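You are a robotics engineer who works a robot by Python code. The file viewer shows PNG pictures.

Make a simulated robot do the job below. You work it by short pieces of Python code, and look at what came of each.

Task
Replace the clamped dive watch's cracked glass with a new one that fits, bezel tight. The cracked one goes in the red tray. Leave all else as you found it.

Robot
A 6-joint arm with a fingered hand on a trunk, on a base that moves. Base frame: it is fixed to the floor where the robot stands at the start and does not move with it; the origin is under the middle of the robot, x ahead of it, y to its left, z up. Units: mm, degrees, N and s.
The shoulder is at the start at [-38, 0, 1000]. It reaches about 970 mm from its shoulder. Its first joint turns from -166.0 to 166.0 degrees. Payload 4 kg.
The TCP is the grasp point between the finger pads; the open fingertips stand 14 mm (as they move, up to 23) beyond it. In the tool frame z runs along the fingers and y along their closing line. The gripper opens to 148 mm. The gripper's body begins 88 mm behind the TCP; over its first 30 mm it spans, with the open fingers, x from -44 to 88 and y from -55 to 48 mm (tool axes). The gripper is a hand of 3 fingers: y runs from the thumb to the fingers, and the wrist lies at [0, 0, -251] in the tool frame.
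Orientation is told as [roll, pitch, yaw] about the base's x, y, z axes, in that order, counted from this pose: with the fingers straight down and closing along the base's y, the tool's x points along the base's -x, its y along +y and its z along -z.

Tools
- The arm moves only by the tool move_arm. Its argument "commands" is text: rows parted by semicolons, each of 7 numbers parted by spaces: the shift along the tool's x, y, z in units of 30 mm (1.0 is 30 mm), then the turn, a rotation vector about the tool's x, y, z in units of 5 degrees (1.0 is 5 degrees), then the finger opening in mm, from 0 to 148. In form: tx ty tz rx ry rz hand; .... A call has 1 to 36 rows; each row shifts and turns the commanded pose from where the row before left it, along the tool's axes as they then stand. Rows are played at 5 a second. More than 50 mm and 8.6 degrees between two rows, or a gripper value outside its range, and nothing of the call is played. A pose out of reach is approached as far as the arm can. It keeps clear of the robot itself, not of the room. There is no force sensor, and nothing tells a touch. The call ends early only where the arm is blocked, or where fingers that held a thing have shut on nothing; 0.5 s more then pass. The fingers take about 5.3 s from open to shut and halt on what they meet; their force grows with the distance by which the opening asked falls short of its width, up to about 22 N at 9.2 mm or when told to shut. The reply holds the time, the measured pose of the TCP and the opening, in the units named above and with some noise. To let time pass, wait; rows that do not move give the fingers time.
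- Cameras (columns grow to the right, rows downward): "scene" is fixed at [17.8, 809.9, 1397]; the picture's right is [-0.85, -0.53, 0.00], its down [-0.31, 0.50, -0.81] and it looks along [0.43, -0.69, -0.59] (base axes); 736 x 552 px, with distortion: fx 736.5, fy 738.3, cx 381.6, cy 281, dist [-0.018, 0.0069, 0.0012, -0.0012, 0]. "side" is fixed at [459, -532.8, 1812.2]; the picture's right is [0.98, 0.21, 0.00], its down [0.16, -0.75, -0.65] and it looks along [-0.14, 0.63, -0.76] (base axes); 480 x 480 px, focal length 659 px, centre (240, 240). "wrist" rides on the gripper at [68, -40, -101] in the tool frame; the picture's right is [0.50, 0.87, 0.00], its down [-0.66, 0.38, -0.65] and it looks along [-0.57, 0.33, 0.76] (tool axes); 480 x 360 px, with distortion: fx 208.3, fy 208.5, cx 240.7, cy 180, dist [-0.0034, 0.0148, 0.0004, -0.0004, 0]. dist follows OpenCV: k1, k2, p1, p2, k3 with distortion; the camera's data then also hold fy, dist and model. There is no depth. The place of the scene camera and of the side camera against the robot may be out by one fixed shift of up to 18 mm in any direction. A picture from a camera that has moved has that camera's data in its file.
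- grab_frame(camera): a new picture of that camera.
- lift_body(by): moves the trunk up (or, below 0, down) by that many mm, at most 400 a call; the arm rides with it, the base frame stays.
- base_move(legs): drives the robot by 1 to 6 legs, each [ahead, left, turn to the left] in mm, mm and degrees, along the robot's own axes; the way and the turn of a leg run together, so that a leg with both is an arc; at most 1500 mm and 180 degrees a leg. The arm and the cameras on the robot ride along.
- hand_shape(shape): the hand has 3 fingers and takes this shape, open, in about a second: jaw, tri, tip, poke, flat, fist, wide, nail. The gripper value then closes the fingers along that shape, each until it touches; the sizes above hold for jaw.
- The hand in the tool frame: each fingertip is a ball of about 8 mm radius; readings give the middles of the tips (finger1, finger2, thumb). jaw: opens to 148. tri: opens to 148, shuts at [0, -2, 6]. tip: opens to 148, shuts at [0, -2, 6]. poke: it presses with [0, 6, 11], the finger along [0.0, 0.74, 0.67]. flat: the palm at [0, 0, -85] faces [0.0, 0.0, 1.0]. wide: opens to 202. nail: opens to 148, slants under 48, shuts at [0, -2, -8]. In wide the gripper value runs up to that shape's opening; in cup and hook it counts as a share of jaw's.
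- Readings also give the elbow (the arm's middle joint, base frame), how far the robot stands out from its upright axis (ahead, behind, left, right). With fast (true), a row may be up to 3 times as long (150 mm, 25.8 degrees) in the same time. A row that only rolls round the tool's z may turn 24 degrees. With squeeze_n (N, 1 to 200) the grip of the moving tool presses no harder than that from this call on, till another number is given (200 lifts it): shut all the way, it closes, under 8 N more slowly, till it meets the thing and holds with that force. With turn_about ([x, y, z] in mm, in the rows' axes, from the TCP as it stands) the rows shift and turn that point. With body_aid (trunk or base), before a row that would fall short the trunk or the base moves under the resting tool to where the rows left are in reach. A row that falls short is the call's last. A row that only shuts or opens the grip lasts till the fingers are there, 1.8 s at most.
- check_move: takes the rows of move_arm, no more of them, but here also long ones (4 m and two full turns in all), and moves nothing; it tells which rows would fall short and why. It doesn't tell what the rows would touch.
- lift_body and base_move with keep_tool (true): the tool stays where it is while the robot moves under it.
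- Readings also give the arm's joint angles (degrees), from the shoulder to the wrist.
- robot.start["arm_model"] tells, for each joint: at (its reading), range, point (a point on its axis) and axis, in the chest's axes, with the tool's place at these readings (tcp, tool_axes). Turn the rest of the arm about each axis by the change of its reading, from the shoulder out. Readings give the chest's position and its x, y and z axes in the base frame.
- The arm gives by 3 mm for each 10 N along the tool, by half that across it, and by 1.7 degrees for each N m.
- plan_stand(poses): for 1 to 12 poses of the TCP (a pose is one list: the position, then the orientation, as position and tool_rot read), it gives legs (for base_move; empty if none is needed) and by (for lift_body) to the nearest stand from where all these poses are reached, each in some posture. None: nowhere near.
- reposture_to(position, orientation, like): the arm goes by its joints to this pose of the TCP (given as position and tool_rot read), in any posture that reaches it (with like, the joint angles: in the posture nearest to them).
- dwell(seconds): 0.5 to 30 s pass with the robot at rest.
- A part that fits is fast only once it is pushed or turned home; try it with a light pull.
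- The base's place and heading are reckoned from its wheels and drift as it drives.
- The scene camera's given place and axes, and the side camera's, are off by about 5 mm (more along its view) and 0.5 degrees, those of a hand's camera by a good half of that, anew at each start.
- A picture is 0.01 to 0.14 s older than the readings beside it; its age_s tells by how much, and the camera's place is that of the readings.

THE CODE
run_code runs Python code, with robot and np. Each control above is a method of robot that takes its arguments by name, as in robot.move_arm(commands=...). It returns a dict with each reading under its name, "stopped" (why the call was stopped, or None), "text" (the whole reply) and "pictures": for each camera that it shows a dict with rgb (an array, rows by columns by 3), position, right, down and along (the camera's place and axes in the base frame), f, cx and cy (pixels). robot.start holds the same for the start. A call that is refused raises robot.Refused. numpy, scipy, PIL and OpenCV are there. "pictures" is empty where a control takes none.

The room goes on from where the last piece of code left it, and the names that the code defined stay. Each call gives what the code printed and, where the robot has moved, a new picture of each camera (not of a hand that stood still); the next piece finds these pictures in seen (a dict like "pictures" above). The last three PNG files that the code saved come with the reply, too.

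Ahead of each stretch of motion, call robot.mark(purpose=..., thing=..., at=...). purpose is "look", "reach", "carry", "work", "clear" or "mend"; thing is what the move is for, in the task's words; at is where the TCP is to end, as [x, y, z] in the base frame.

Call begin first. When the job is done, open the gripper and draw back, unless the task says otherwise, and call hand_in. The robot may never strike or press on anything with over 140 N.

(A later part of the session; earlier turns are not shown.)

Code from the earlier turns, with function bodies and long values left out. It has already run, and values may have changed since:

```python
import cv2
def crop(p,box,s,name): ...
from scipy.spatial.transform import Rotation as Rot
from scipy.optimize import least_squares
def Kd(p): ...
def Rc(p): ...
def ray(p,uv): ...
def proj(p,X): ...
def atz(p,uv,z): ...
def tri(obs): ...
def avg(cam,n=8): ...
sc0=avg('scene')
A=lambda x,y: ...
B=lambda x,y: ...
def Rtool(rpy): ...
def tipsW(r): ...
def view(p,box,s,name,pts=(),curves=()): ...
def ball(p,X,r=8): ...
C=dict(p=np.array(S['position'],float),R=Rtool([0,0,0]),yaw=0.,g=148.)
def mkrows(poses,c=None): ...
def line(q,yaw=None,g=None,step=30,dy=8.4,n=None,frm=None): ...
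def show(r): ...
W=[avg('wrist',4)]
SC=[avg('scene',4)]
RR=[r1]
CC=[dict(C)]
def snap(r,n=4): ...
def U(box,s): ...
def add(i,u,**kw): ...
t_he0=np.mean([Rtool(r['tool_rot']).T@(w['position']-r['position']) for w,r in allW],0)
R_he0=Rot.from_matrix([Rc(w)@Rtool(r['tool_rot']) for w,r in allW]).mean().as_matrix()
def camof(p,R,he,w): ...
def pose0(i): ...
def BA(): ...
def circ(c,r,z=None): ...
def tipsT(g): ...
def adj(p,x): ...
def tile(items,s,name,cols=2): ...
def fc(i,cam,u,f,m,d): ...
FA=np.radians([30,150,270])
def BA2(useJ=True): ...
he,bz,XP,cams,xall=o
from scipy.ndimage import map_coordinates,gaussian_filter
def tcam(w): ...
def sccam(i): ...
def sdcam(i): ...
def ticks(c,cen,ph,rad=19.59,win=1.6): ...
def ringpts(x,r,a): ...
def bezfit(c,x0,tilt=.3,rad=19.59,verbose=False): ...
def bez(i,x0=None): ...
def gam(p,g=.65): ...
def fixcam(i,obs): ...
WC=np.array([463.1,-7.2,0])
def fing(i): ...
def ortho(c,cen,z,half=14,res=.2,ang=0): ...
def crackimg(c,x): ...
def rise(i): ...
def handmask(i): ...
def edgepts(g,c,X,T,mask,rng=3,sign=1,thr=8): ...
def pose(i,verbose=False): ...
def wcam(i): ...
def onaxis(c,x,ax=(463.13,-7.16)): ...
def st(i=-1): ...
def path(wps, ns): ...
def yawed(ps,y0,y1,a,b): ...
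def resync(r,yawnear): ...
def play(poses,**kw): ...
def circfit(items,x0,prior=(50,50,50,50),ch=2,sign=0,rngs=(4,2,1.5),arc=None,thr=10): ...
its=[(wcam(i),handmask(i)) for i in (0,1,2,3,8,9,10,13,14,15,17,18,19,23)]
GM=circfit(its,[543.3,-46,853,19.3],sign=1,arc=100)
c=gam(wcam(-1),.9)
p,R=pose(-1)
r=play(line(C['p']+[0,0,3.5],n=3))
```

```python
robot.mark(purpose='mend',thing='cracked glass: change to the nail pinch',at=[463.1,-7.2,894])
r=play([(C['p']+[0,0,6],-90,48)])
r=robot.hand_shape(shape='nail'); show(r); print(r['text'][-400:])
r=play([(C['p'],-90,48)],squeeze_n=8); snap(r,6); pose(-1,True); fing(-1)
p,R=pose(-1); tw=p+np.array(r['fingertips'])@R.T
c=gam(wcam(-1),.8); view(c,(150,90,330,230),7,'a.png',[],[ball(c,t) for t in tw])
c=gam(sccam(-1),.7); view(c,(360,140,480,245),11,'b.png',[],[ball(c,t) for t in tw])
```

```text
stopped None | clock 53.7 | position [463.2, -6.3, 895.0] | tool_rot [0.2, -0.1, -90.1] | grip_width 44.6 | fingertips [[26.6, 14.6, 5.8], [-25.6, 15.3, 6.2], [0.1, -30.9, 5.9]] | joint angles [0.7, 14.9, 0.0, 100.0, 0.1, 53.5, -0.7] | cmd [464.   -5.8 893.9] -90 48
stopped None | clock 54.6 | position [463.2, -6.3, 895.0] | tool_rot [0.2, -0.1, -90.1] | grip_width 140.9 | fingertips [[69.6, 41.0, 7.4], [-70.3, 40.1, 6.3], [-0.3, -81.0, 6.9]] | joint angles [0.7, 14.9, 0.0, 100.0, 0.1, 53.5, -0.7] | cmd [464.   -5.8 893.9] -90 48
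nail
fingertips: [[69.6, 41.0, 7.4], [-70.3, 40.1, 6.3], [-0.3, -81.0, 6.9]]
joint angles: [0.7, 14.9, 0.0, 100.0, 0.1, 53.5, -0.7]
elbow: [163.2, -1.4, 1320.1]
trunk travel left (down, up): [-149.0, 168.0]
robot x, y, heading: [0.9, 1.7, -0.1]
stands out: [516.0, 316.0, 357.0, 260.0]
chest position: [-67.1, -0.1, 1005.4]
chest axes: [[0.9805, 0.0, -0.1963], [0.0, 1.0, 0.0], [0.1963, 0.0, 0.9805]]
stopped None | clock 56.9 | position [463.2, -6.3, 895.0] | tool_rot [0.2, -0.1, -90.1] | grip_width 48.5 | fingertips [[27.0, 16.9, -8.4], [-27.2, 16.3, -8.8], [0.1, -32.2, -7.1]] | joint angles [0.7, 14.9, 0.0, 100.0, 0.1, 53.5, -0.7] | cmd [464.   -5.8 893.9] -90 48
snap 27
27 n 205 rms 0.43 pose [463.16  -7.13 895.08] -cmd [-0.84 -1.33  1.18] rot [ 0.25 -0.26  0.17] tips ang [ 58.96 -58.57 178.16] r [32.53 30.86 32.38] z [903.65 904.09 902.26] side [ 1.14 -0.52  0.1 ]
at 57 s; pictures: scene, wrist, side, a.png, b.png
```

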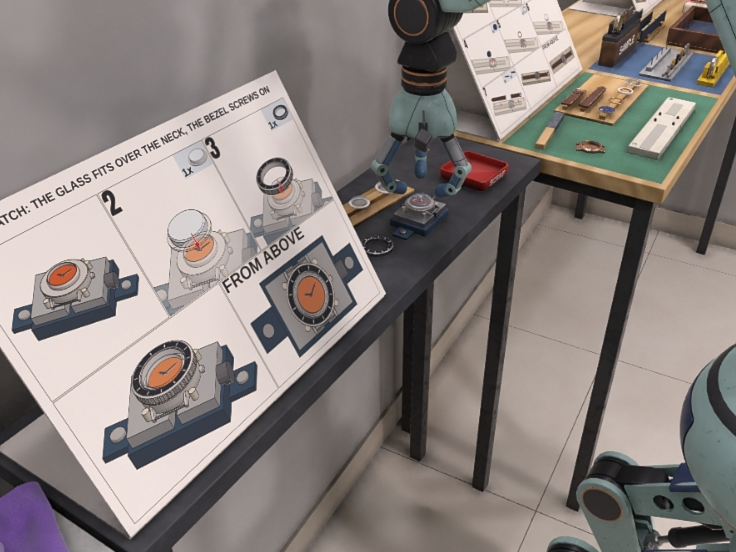

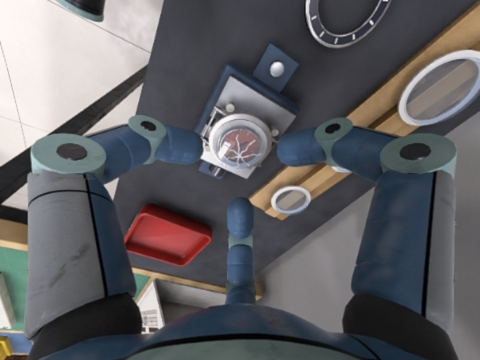

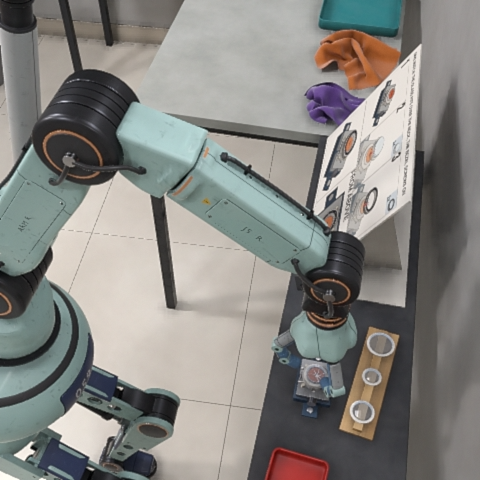

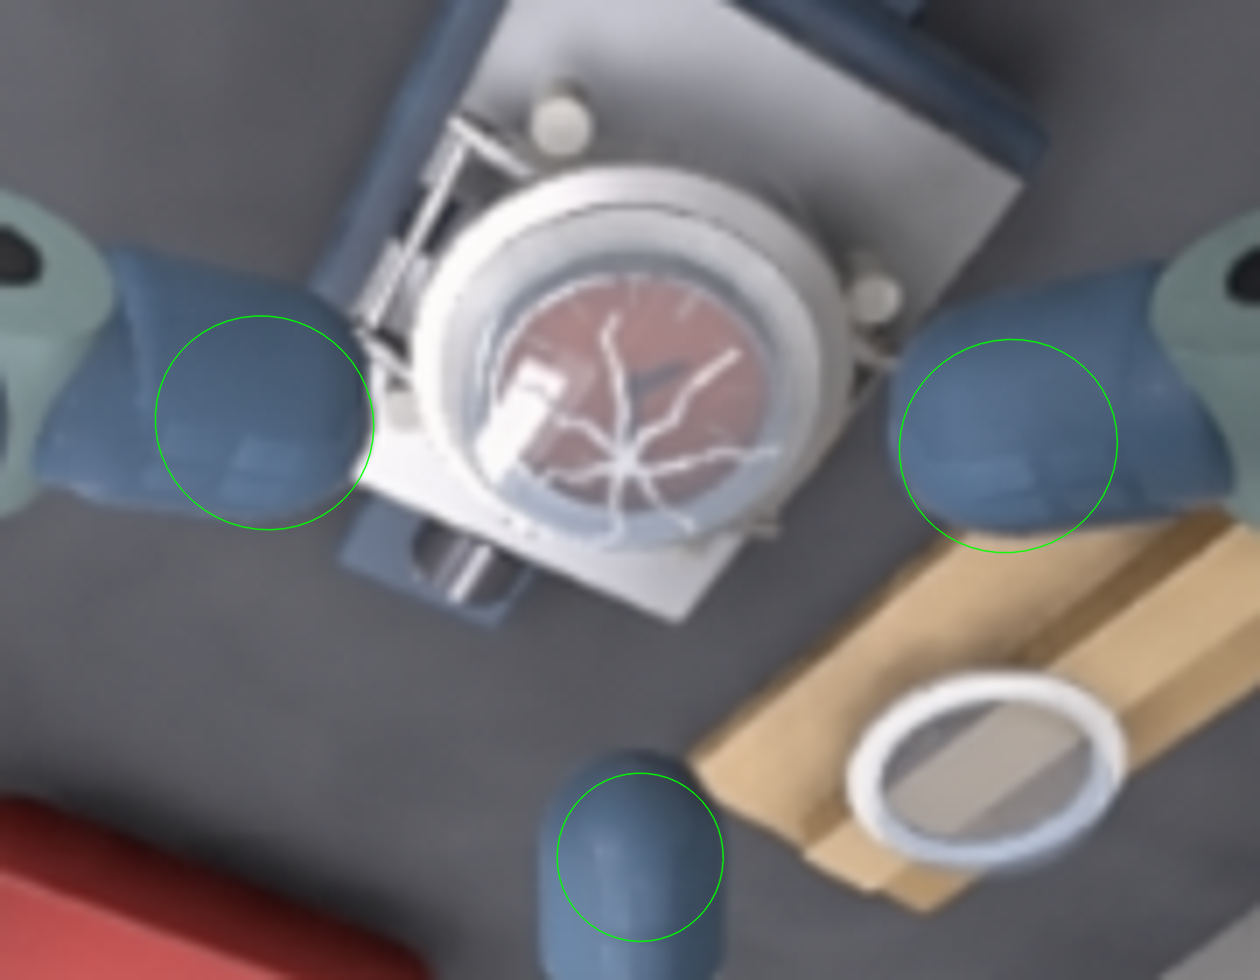

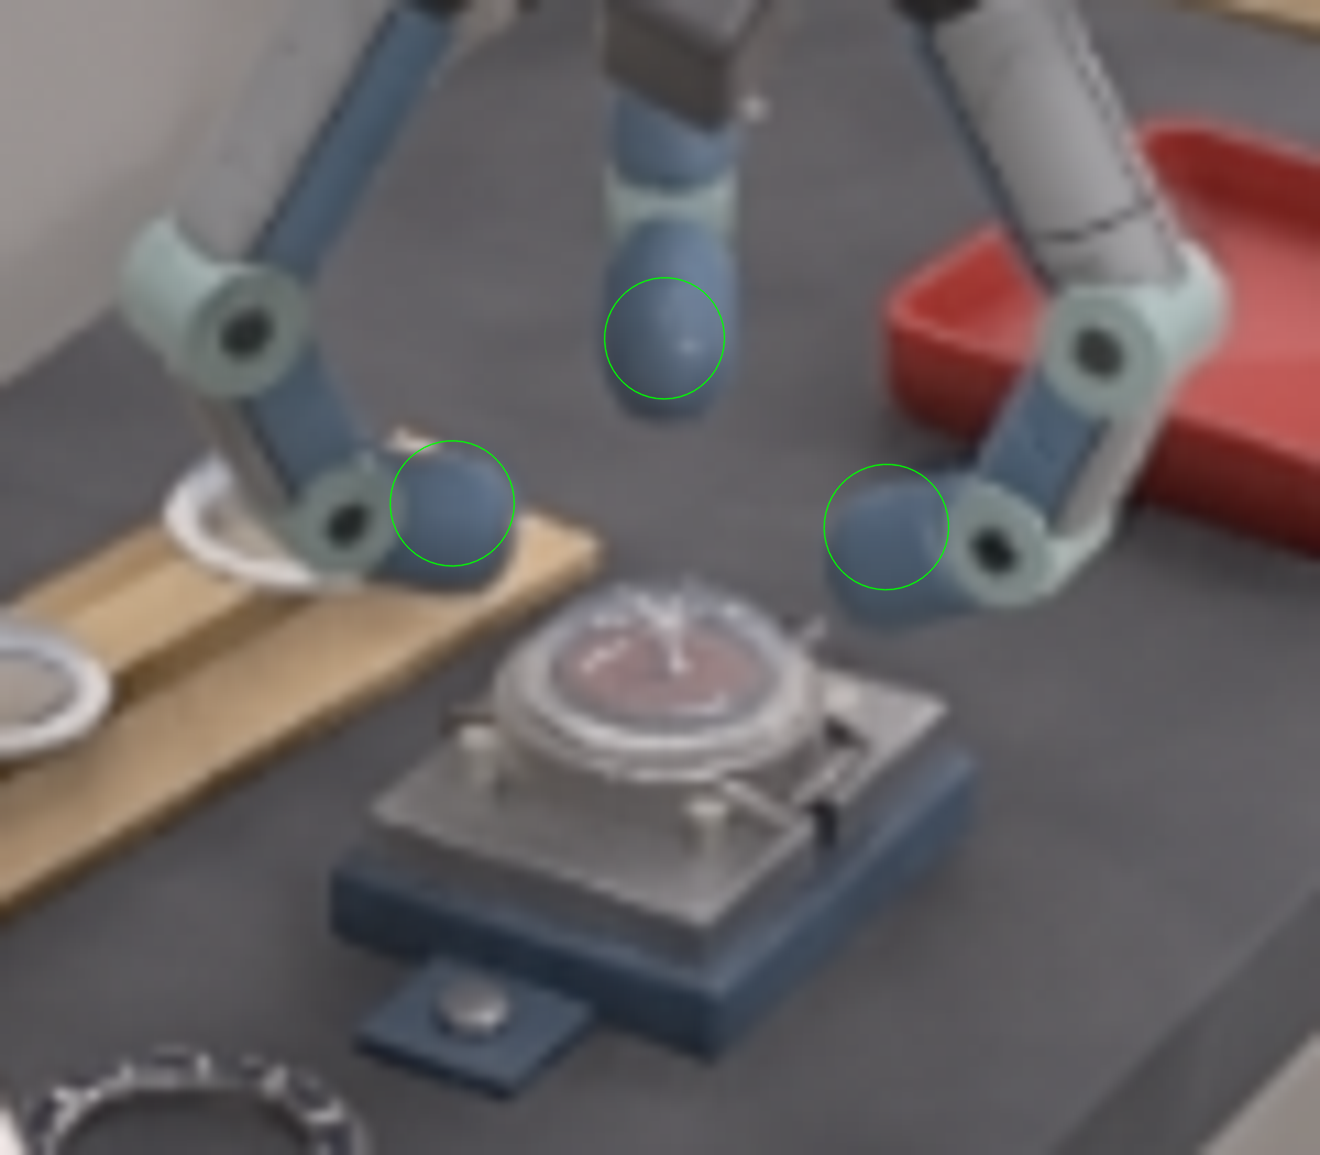

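```python
c=tcam(W[-1])
def capfind(w,uv):
    g=w['rgb'].mean(2); x,y=int(uv[0]),int(uv[1]); s=g[y-7:y+8,x-11:x+12]; from scipy.ndimage import label
    m=s<(s[7,11]+np.percentile(s,75))/2; l,_=label(m); yy,xx=np.nonzero(l==l[7,11]); return np.array([xx.mean()+x-11,yy.mean()+y-7])
def capat(i,fi,uv,wd=8.38):
    c=tcam(W[i]); e=np.array([np.cos(FA[fi]),np.sin(FA[fi]),0]);n=np.array([-e[1],e[0],0]); oo,rr=ray(c,capfind(W[i],uv)); Y=oo+rr*(np.sign(n@oo)*wd-n@oo)/(n@rr); t=np.array(RR[i]['fingertips'][fi])
    print(i,fi,'joint',round(Y@e,1),round(Y[2],1),'tip',round(t@e,1),t[2],'L %.1f tilt %.0f'%(np.hypot((Y-t)@e,Y[2]-t[2]),np.degrees(np.arctan2((Y-t)@e,t[2]-Y[2]))))
capat(27,2,(147,125));capat(27,0,(334,128));capat(24,2,(176,136));capat(24,0,(317,126));capat(25,2,(194,145));capat(25,0,(297,134));capat(2,2,(154,128));capat(2,0,(340,118))
c=gam(wcam(14),.6);view(c,(185,195,245,240),20,'a.png',[],[circ(GM,16.3,858.3)])
c=gam(wcam(23),.6);view(c,(262,175,322,220),20,'b.png',[],[circ(GM,16.3,858.3)])
view(gam(sc0,1.5),(150,195,240,290),12,'c.png')
```

```text
27 2 joint 52.6 -13.8 tip 32.2 -7.1 L 21.4 tilt 72
27 0 joint 52.1 -15.8 tip 31.8 -8.4 L 21.6 tilt 70
24 2 joint 40.1 -12.5 tip 31.3 5.8 L 20.4 tilt 26
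24 0 joint 47.3 -8.5 tip 31.6 5.9 L 21.3 tilt 47
25 2 joint 30.8 -12.6 tip 19.4 5.7 L 21.6 tilt 32
25 0 joint 37.5 -7.8 tip 19.6 4.9 L 21.9 tilt 55
2 2 joint 49.8 -14.1 tip 42.8 5.3 L 20.6 tilt 20
2 0 joint 56.9 -11.1 tip 42.7 6.5 L 22.6 tilt 39
at 57 s; pictures: a.png, b.png, c.png
```

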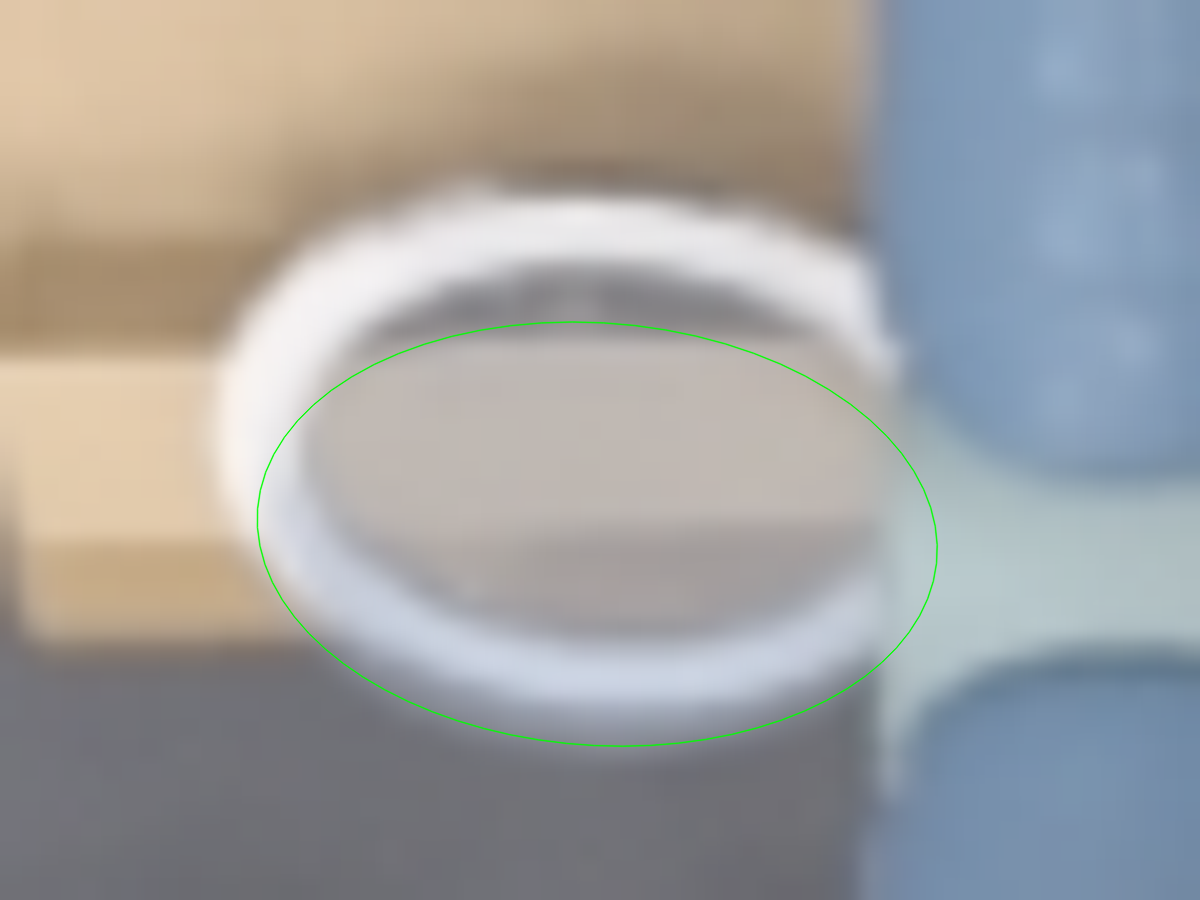

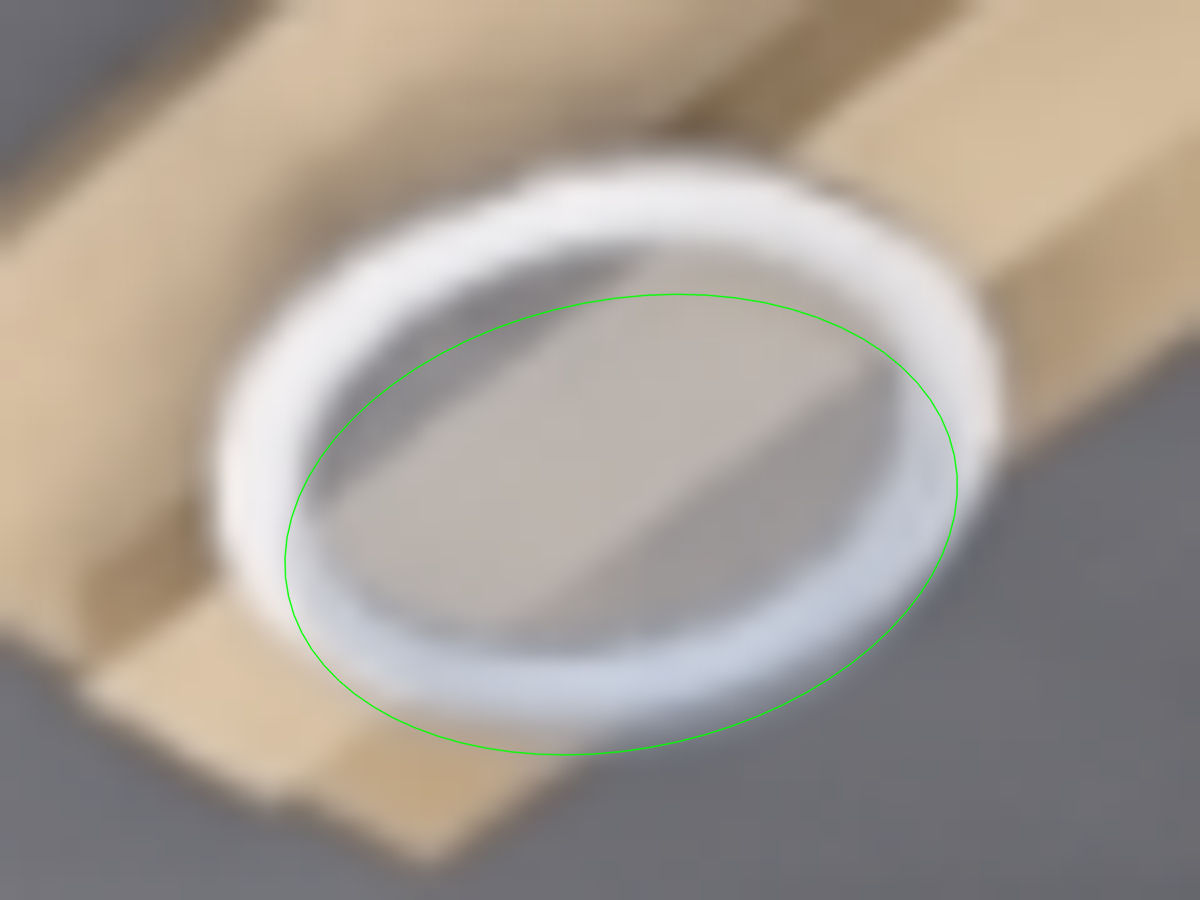

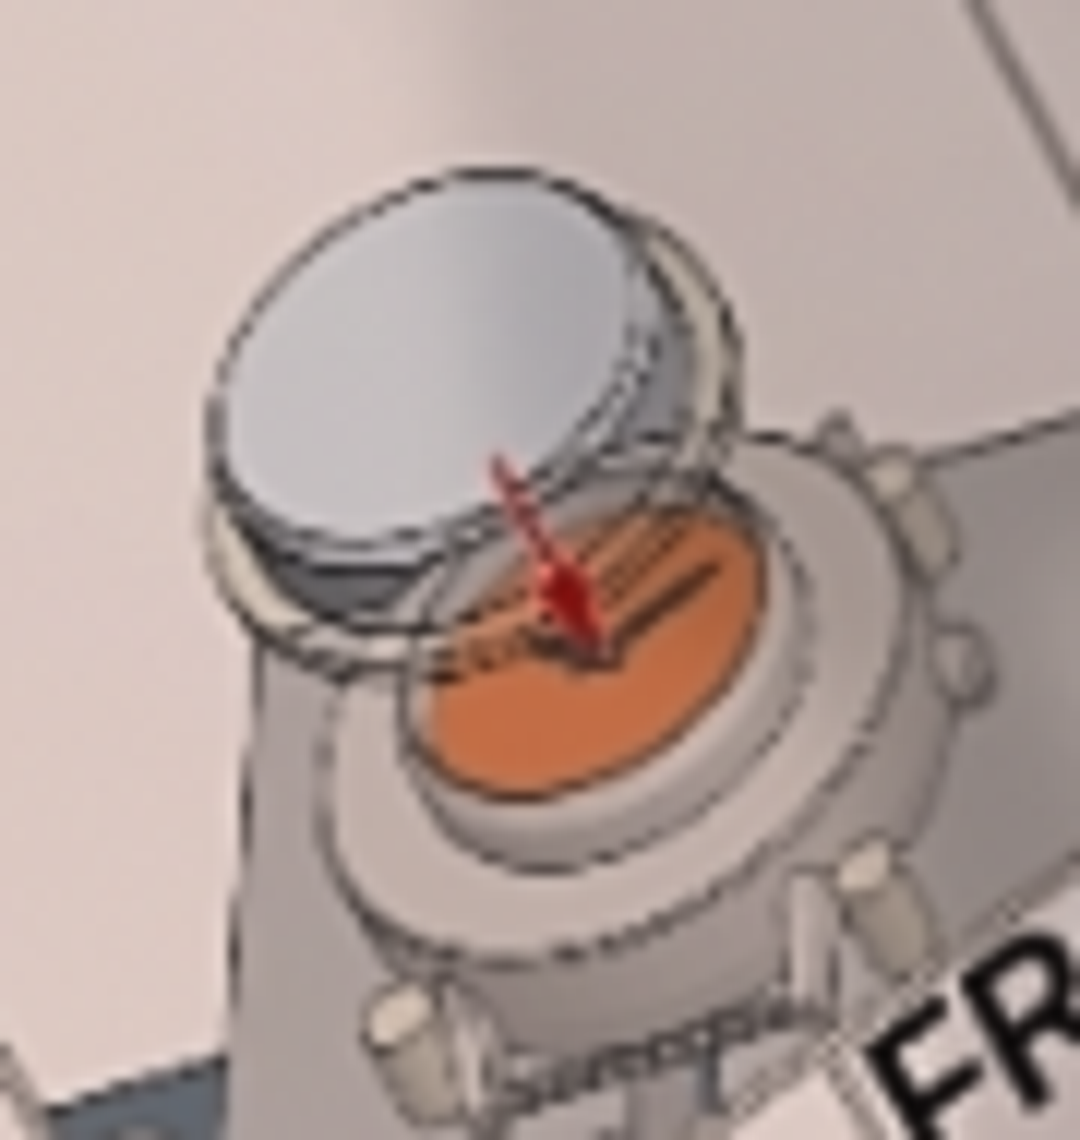

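```python
def pose0(i):
    w,r,c=W[i],RR[i],CC[i]
    R=Rot.from_matrix([Rtool(r['tool_rot']),(R_he0.T@Rc(w)).T]).mean().as_matrix()
    return (np.array(r['position'])+w['position']-R@t_he0)/2,R
def fing(i,cen=None):
    p,R=pose(i); T=np.array(RR[i]['fingertips']); t=p+T@R.T-(WC if cen is None else np.r_[cen[:2],0])
    print('\ntips ang',np.degrees(np.arctan2(t[:,1],t[:,0])),'r',np.hypot(t[:,0],t[:,1]),'z',t[:,2],'side',-T[:,0]*np.sin(FA)+T[:,1]*np.cos(FA))
robot.mark(purpose='reach',thing='cracked glass',at=[463.1,-7.2,870.3])
r=play(path([[464,-5.8,876,-90,35],[464,-5.8,869.6,-90,35]],[3,3])); snap(r,6); pose(-1,True); fing(-1)
p,R=pose(-1); tw=p+np.array(r['fingertips'])@R.T
c=gam(wcam(-1),.8); view(c,(170,110,310,230),9,'a.png')
c=gam(sccam(-1),.7); view(c,(370,160,470,245),13,'b.png')
```

```text
stopped None | clock 58.5 | position [464.0, -5.6, 871.5] | tool_rot [0.2, -0.1, -90.1] | grip_width 33.7 | fingertips [[21.7, 12.8, -7.7], [-21.9, 12.4, -8.1], [-0.4, -24.9, -7.8]] | joint angles [0.7, 16.8, 0.0, 101.4, 0.1, 50.2, -0.7] | cmd [464.   -5.8 869.6] -90.0 35
snap 28
28 n 145 rms 0.34 pose [463.55  -7.07 870.95] -cmd [-0.45 -1.27  1.35] rot [ 0.06 -0.2   0.04] 
tips ang [  58.83  -59.48 -179.3 ] r [25.51 25.27 24.48] z [878.72 879.07 878.66] side [ 0.24  0.21 -0.4 ]
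at 58 s; pictures: scene, wrist, side, a.png, b.png
```

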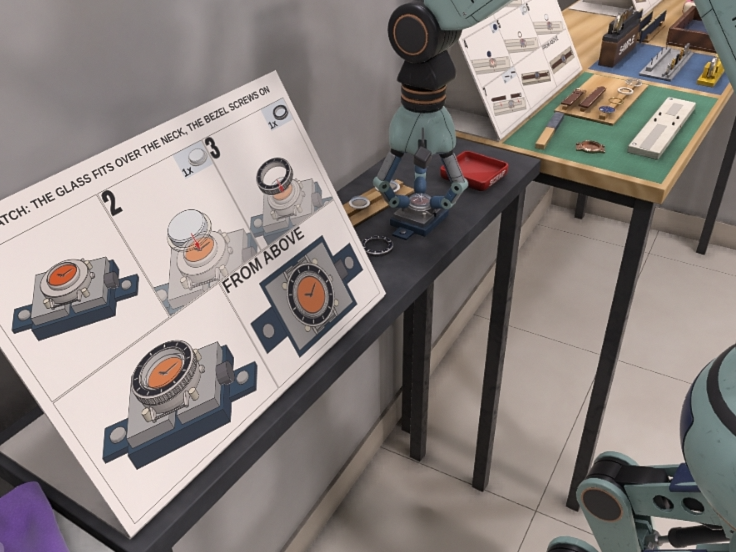

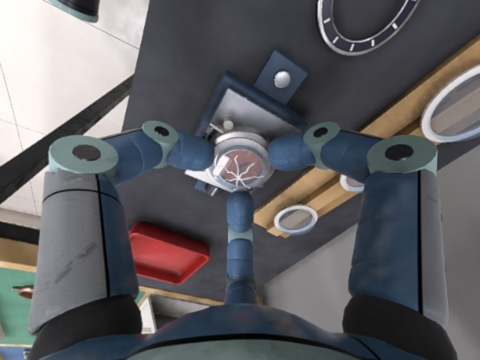

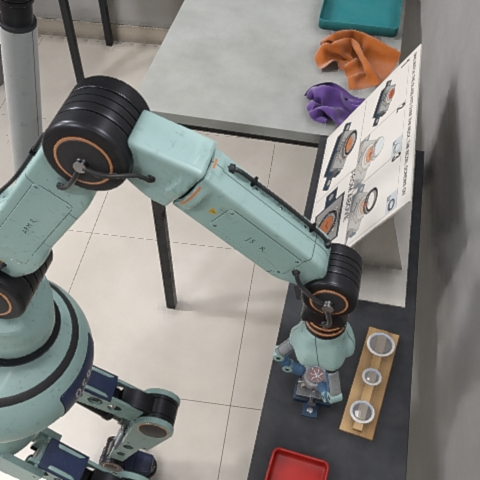

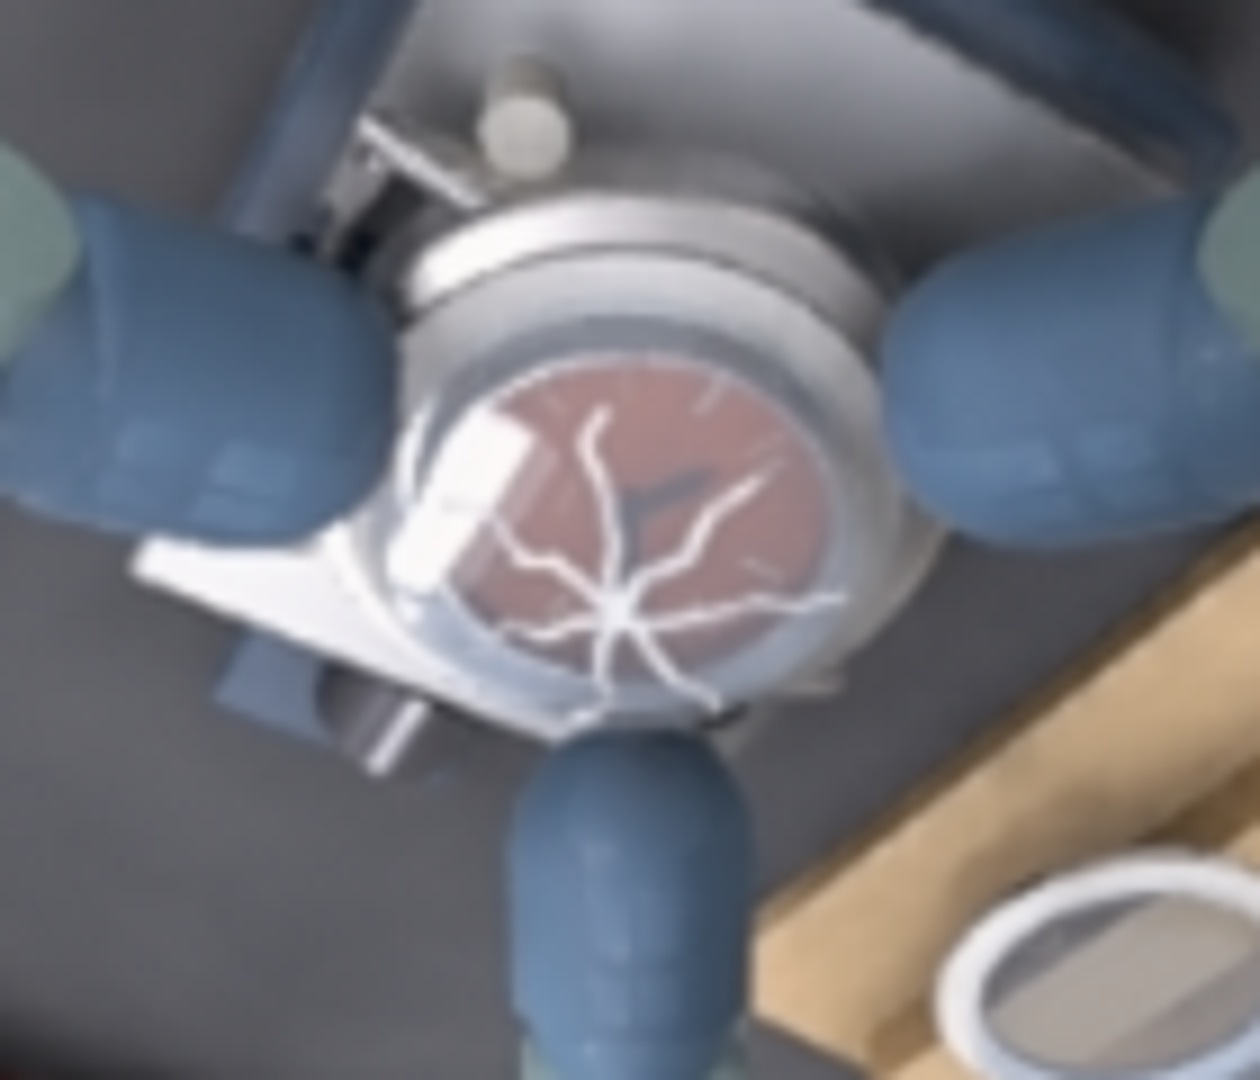

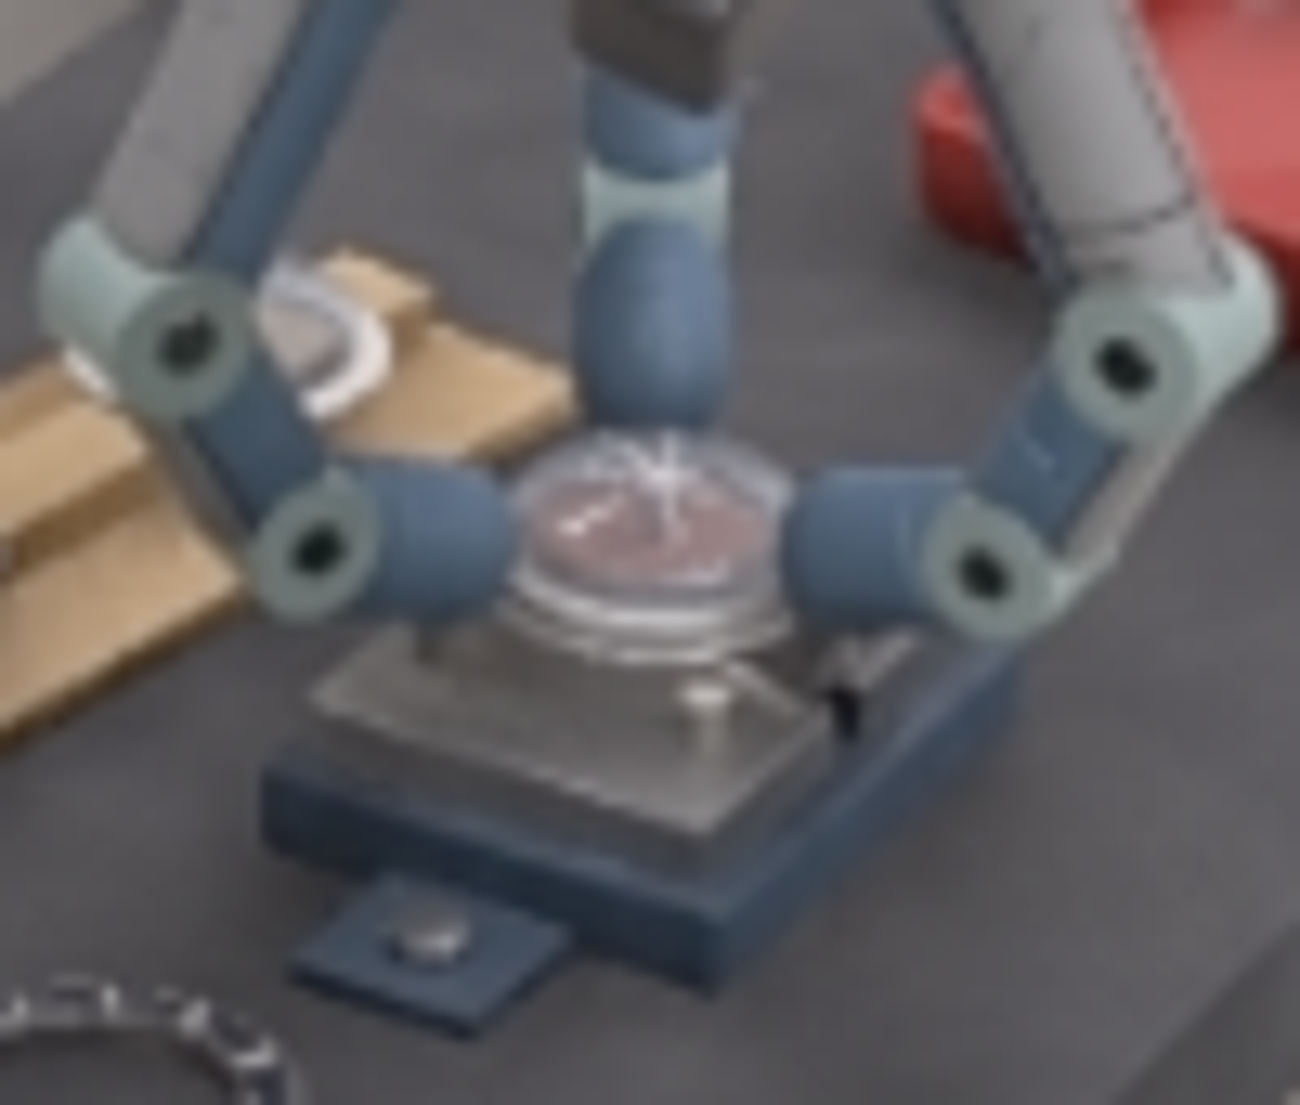

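```python
q=C['p']+[-.3,0,-.9]
r=play([(q,-90,35),(q,-90,0)],squeeze_n=5); snap(r,4); pose(-1,True); fing(-1)
robot.mark(purpose='work',thing='cracked glass: pull off the neck',at=[463.1,-7.2,874])
r=play(line(C['p']+[0,0,3.6],n=3)); snap(r,4); pose(-1,True); fing(-1)
tile([(W[-2],(180,110,300,220)),(W[-1],(180,110,300,220))],7,'a.png')
tile([(gam(SC[-2]),(380,165,460,240)),(gam(SC[-1]),(380,165,460,240))],10,'b.png')
```

```text
stopped None | clock 59.4 | position [465.7, -7.0, 870.2] | tool_rot [0.3, -0.1, -90.0] | grip_width 31.7 | fingertips [[21.7, 12.8, -7.7], [-19.6, 12.6, -7.9], [0.2, -24.2, -7.7]] | joint angles [0.7, 16.9, 0.0, 101.4, 0.1, 50.1, -0.7] | cmd [463.7  -5.8 868.7] -90 0
snap 29
29 n 139 rms 0.30 pose [463.63  -6.78 869.99] -cmd [-0.07 -0.98  1.29] rot [ 0.05 -0.27  0.06] 
tips ang [ 59.05 -55.64 178.59] r [25.8  23.23 23.72] z [877.77 877.93 877.57] side [ 0.24 -1.11  0.2 ]
stopped None | clock 60.4 | position [463.1, -5.0, 872.4] | tool_rot [0.2, -0.1, -90.1] | grip_width 30.6 | fingertips [[20.4, 13.3, -8.5], [-19.6, 12.6, -7.9], [0.2, -24.2, -7.7]] | joint angles [0.6, 16.6, 0.0, 101.4, 0.0, 50.4, -0.6] | cmd [463.7  -5.8 872.3] -90.0 0
snap 30
30 n 143 rms 0.31 pose [463.    -6.59 872.47] -cmd [-0.7  -0.79  0.17] rot [ 0.05 -0.22  0.02] 
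tips ang [ 57.93 -56.69 178.14] r [24.79 22.73 24.34] z [881.04 880.4  880.08] side [ 1.32 -1.11  0.2 ]
at 60 s; pictures: scene, wrist, side, a.png, b.png
```

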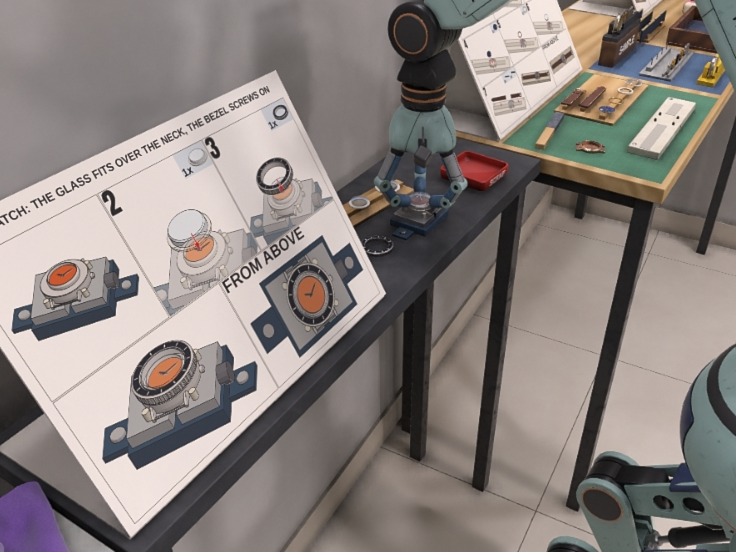

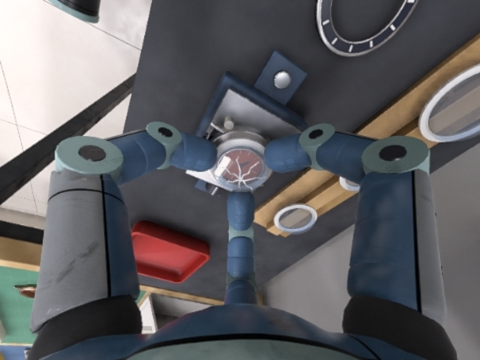

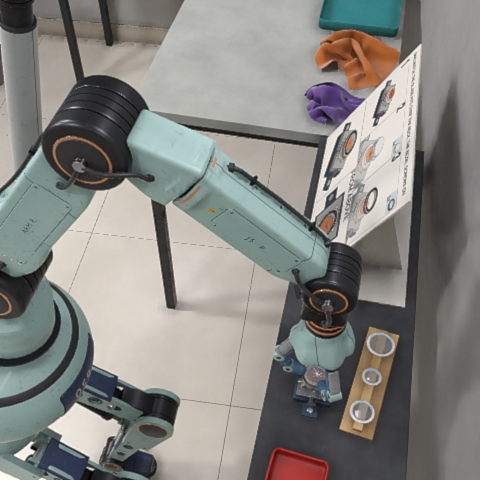

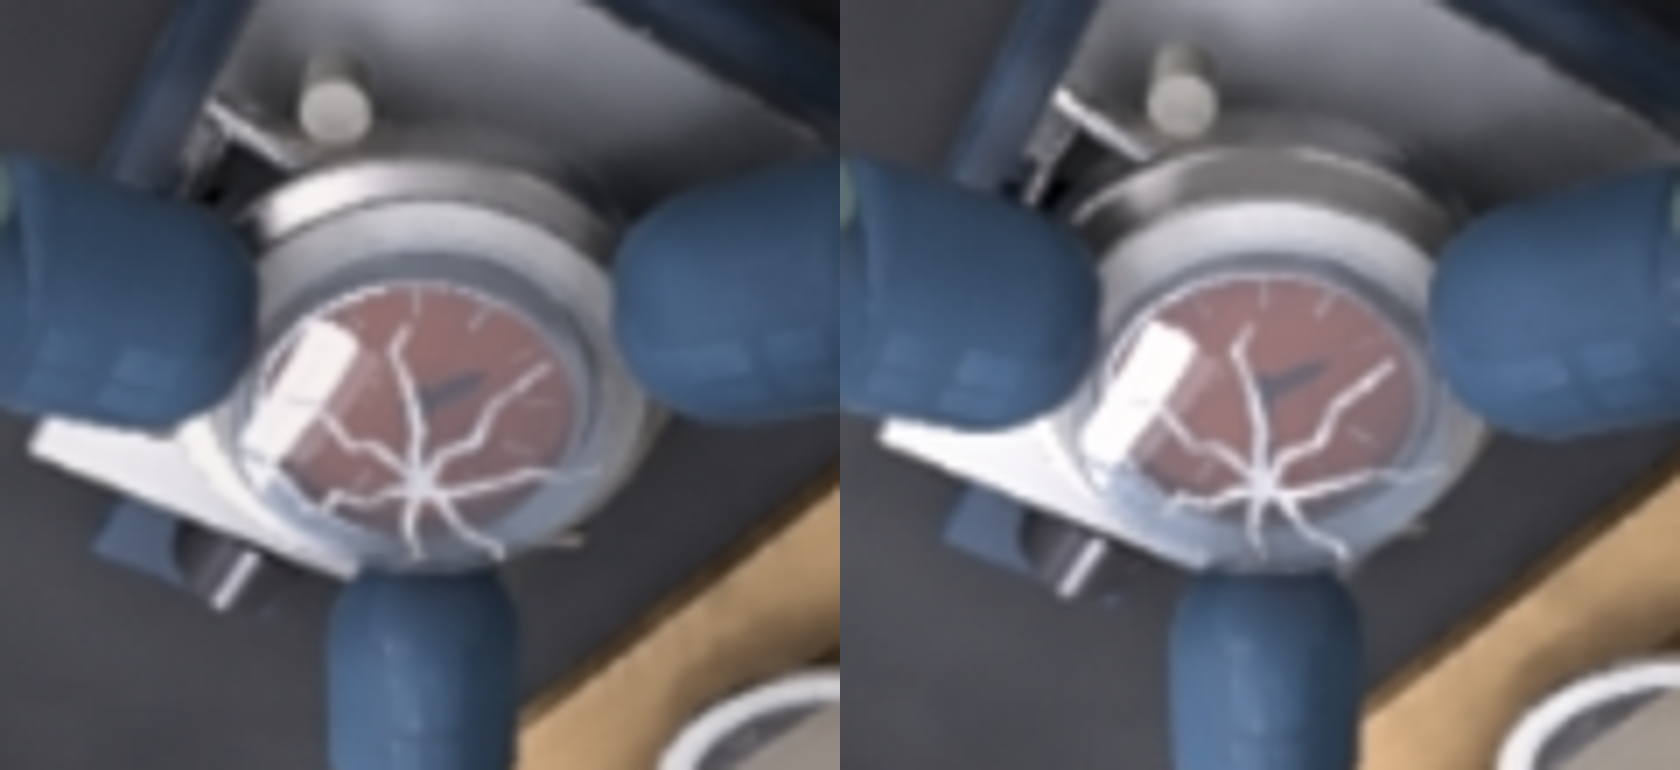

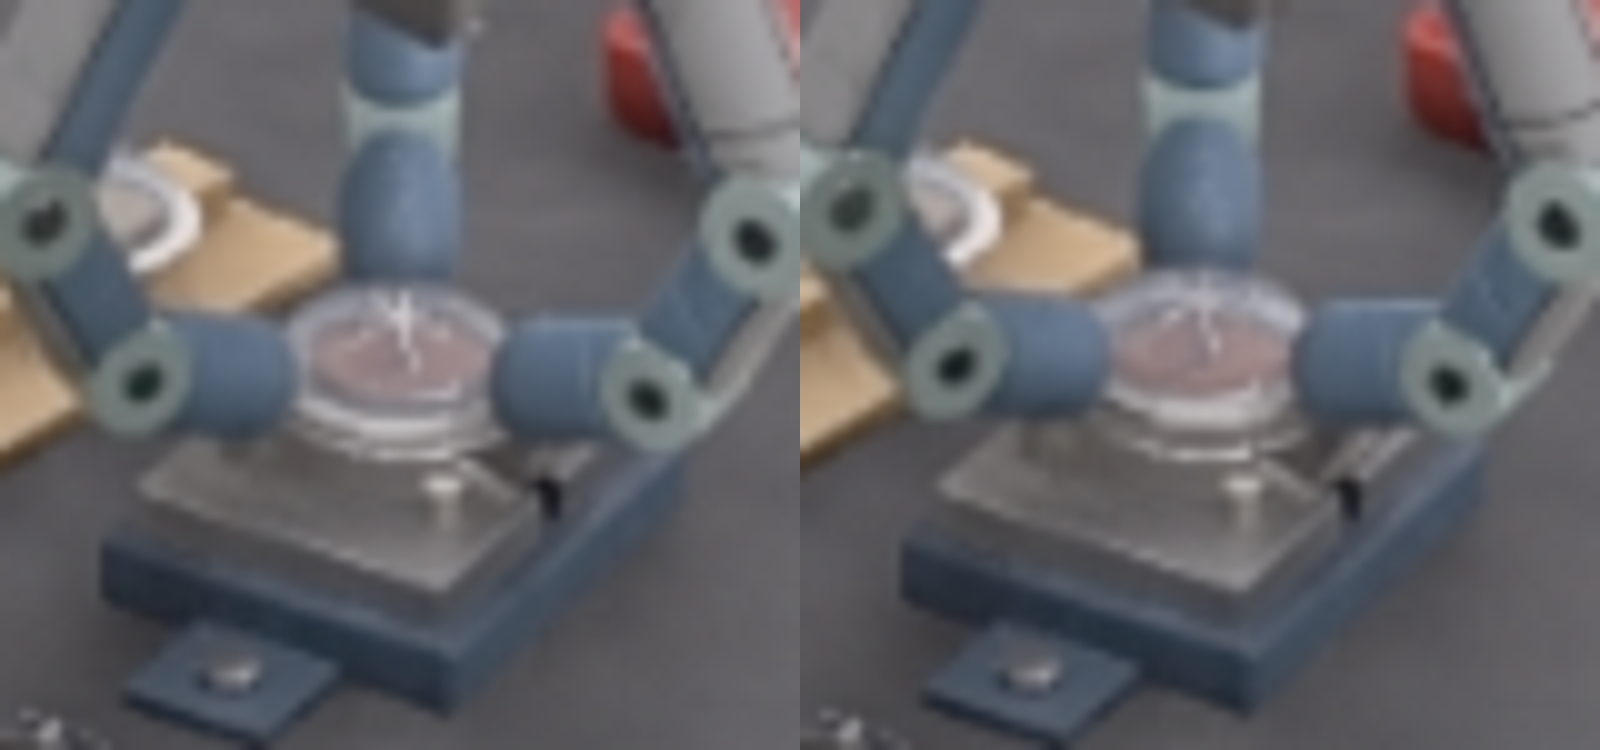

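```python
robot.mark(purpose='carry',thing='cracked glass to the red tray',at=[466,-175,850])
r=play(path([[463.7,-5.8,878,-90,0],[463.7,-5.8,894,-90,0]],[2,2])); snap(r,6); pose(-1,True); fing(-1)
view(gam(W[-1],.8),(180,90,300,220),9,'a.png')
# tray outline from its red silhouette in several views
def red(c): a=c['rgb']; return ((a[...,0]>1.9*a[...,1])&(a[...,0]>1.7*a[...,2])&(a[...,0]>35)).astype(np.uint8)
def rrect(x,z,shr=0):
    cx,cy,a,b,th=x[:5]; a-=shr;b-=shr; rr=9; t=np.linspace(0,2*np.pi,48,endpoint=False)+.01
    L=np.c_[np.sign(np.cos(t))*(a-rr)+rr*np.cos(t),np.sign(np.sin(t))*(b-rr)+rr*np.sin(t),0*t]
    L=L@Rot.from_euler('z',th,degrees=True).as_matrix().T+[cx,cy,z]; return np.vstack([L,L[:1]])
cs=[wcam(27),wcam(28),wcam(13),wcam(8),sccam(19)]; ct=[]
for c in cs:
    k,_=cv2.findContours(cv2.resize(red(c)*255,None,fx=4,fy=4,interpolation=cv2.INTER_LINEAR)//128,cv2.RETR_EXTERNAL,cv2.CHAIN_APPROX_NONE); k=max(k,key=cv2.contourArea); ct.append((k[::12,0]+.5)/4-.5)
def f(x):
    o=[]
    for c,k in zip(cs,ct):
        h=cv2.convexHull(proj(c,np.vstack([rrect(x,x[5]),rrect(x,838.5,x[6])])).astype(np.float32))
        o+=[cv2.pointPolygonTest(h,(float(a),float(b)),True) for a,b in k]
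    return np.array(o)
s=least_squares(f,[465,-175,45,45,3,856,2],loss='soft_l1',diff_step=1e-3); TR=s.x; print(TR,np.median(abs(s.fun)))
view(gam(cs[0]),(110,190,230,280),10,'b.png',[],[rrect(TR,TR[5]),rrect(TR,841,4)])
```

```text
stopped None | clock 61.5 | position [462.3, -7.2, 893.5] | tool_rot [0.3, -0.1, -90.1] | grip_width 30.5 | fingertips [[20.4, 13.3, -8.5], [-19.6, 12.6, -7.9], [0.2, -24.2, -7.7]] | joint angles [0.8, 14.7, 0.0, 100.3, 0.1, 53.4, -0.8] | cmd [463.7  -5.8 894. ] -90.0 0
snap 31
31 n 175 rms 0.38 pose [462.06  -7.81 895.16] -cmd [-1.64 -2.01  1.16] rot [ 0.23 -0.21  0.17] 
tips ang [  58.42  -60.16 -178.84] r [23.24 23.29 25.27] z [903.8  903.03 902.78] side [ 1.32 -1.11  0.2 ]
[ 458.53 -180.51   42.99   39.23   -4.    854.18    1.03] 0.6123773615696948
at 62 s; pictures: scene, wrist, side, a.png, b.png
```

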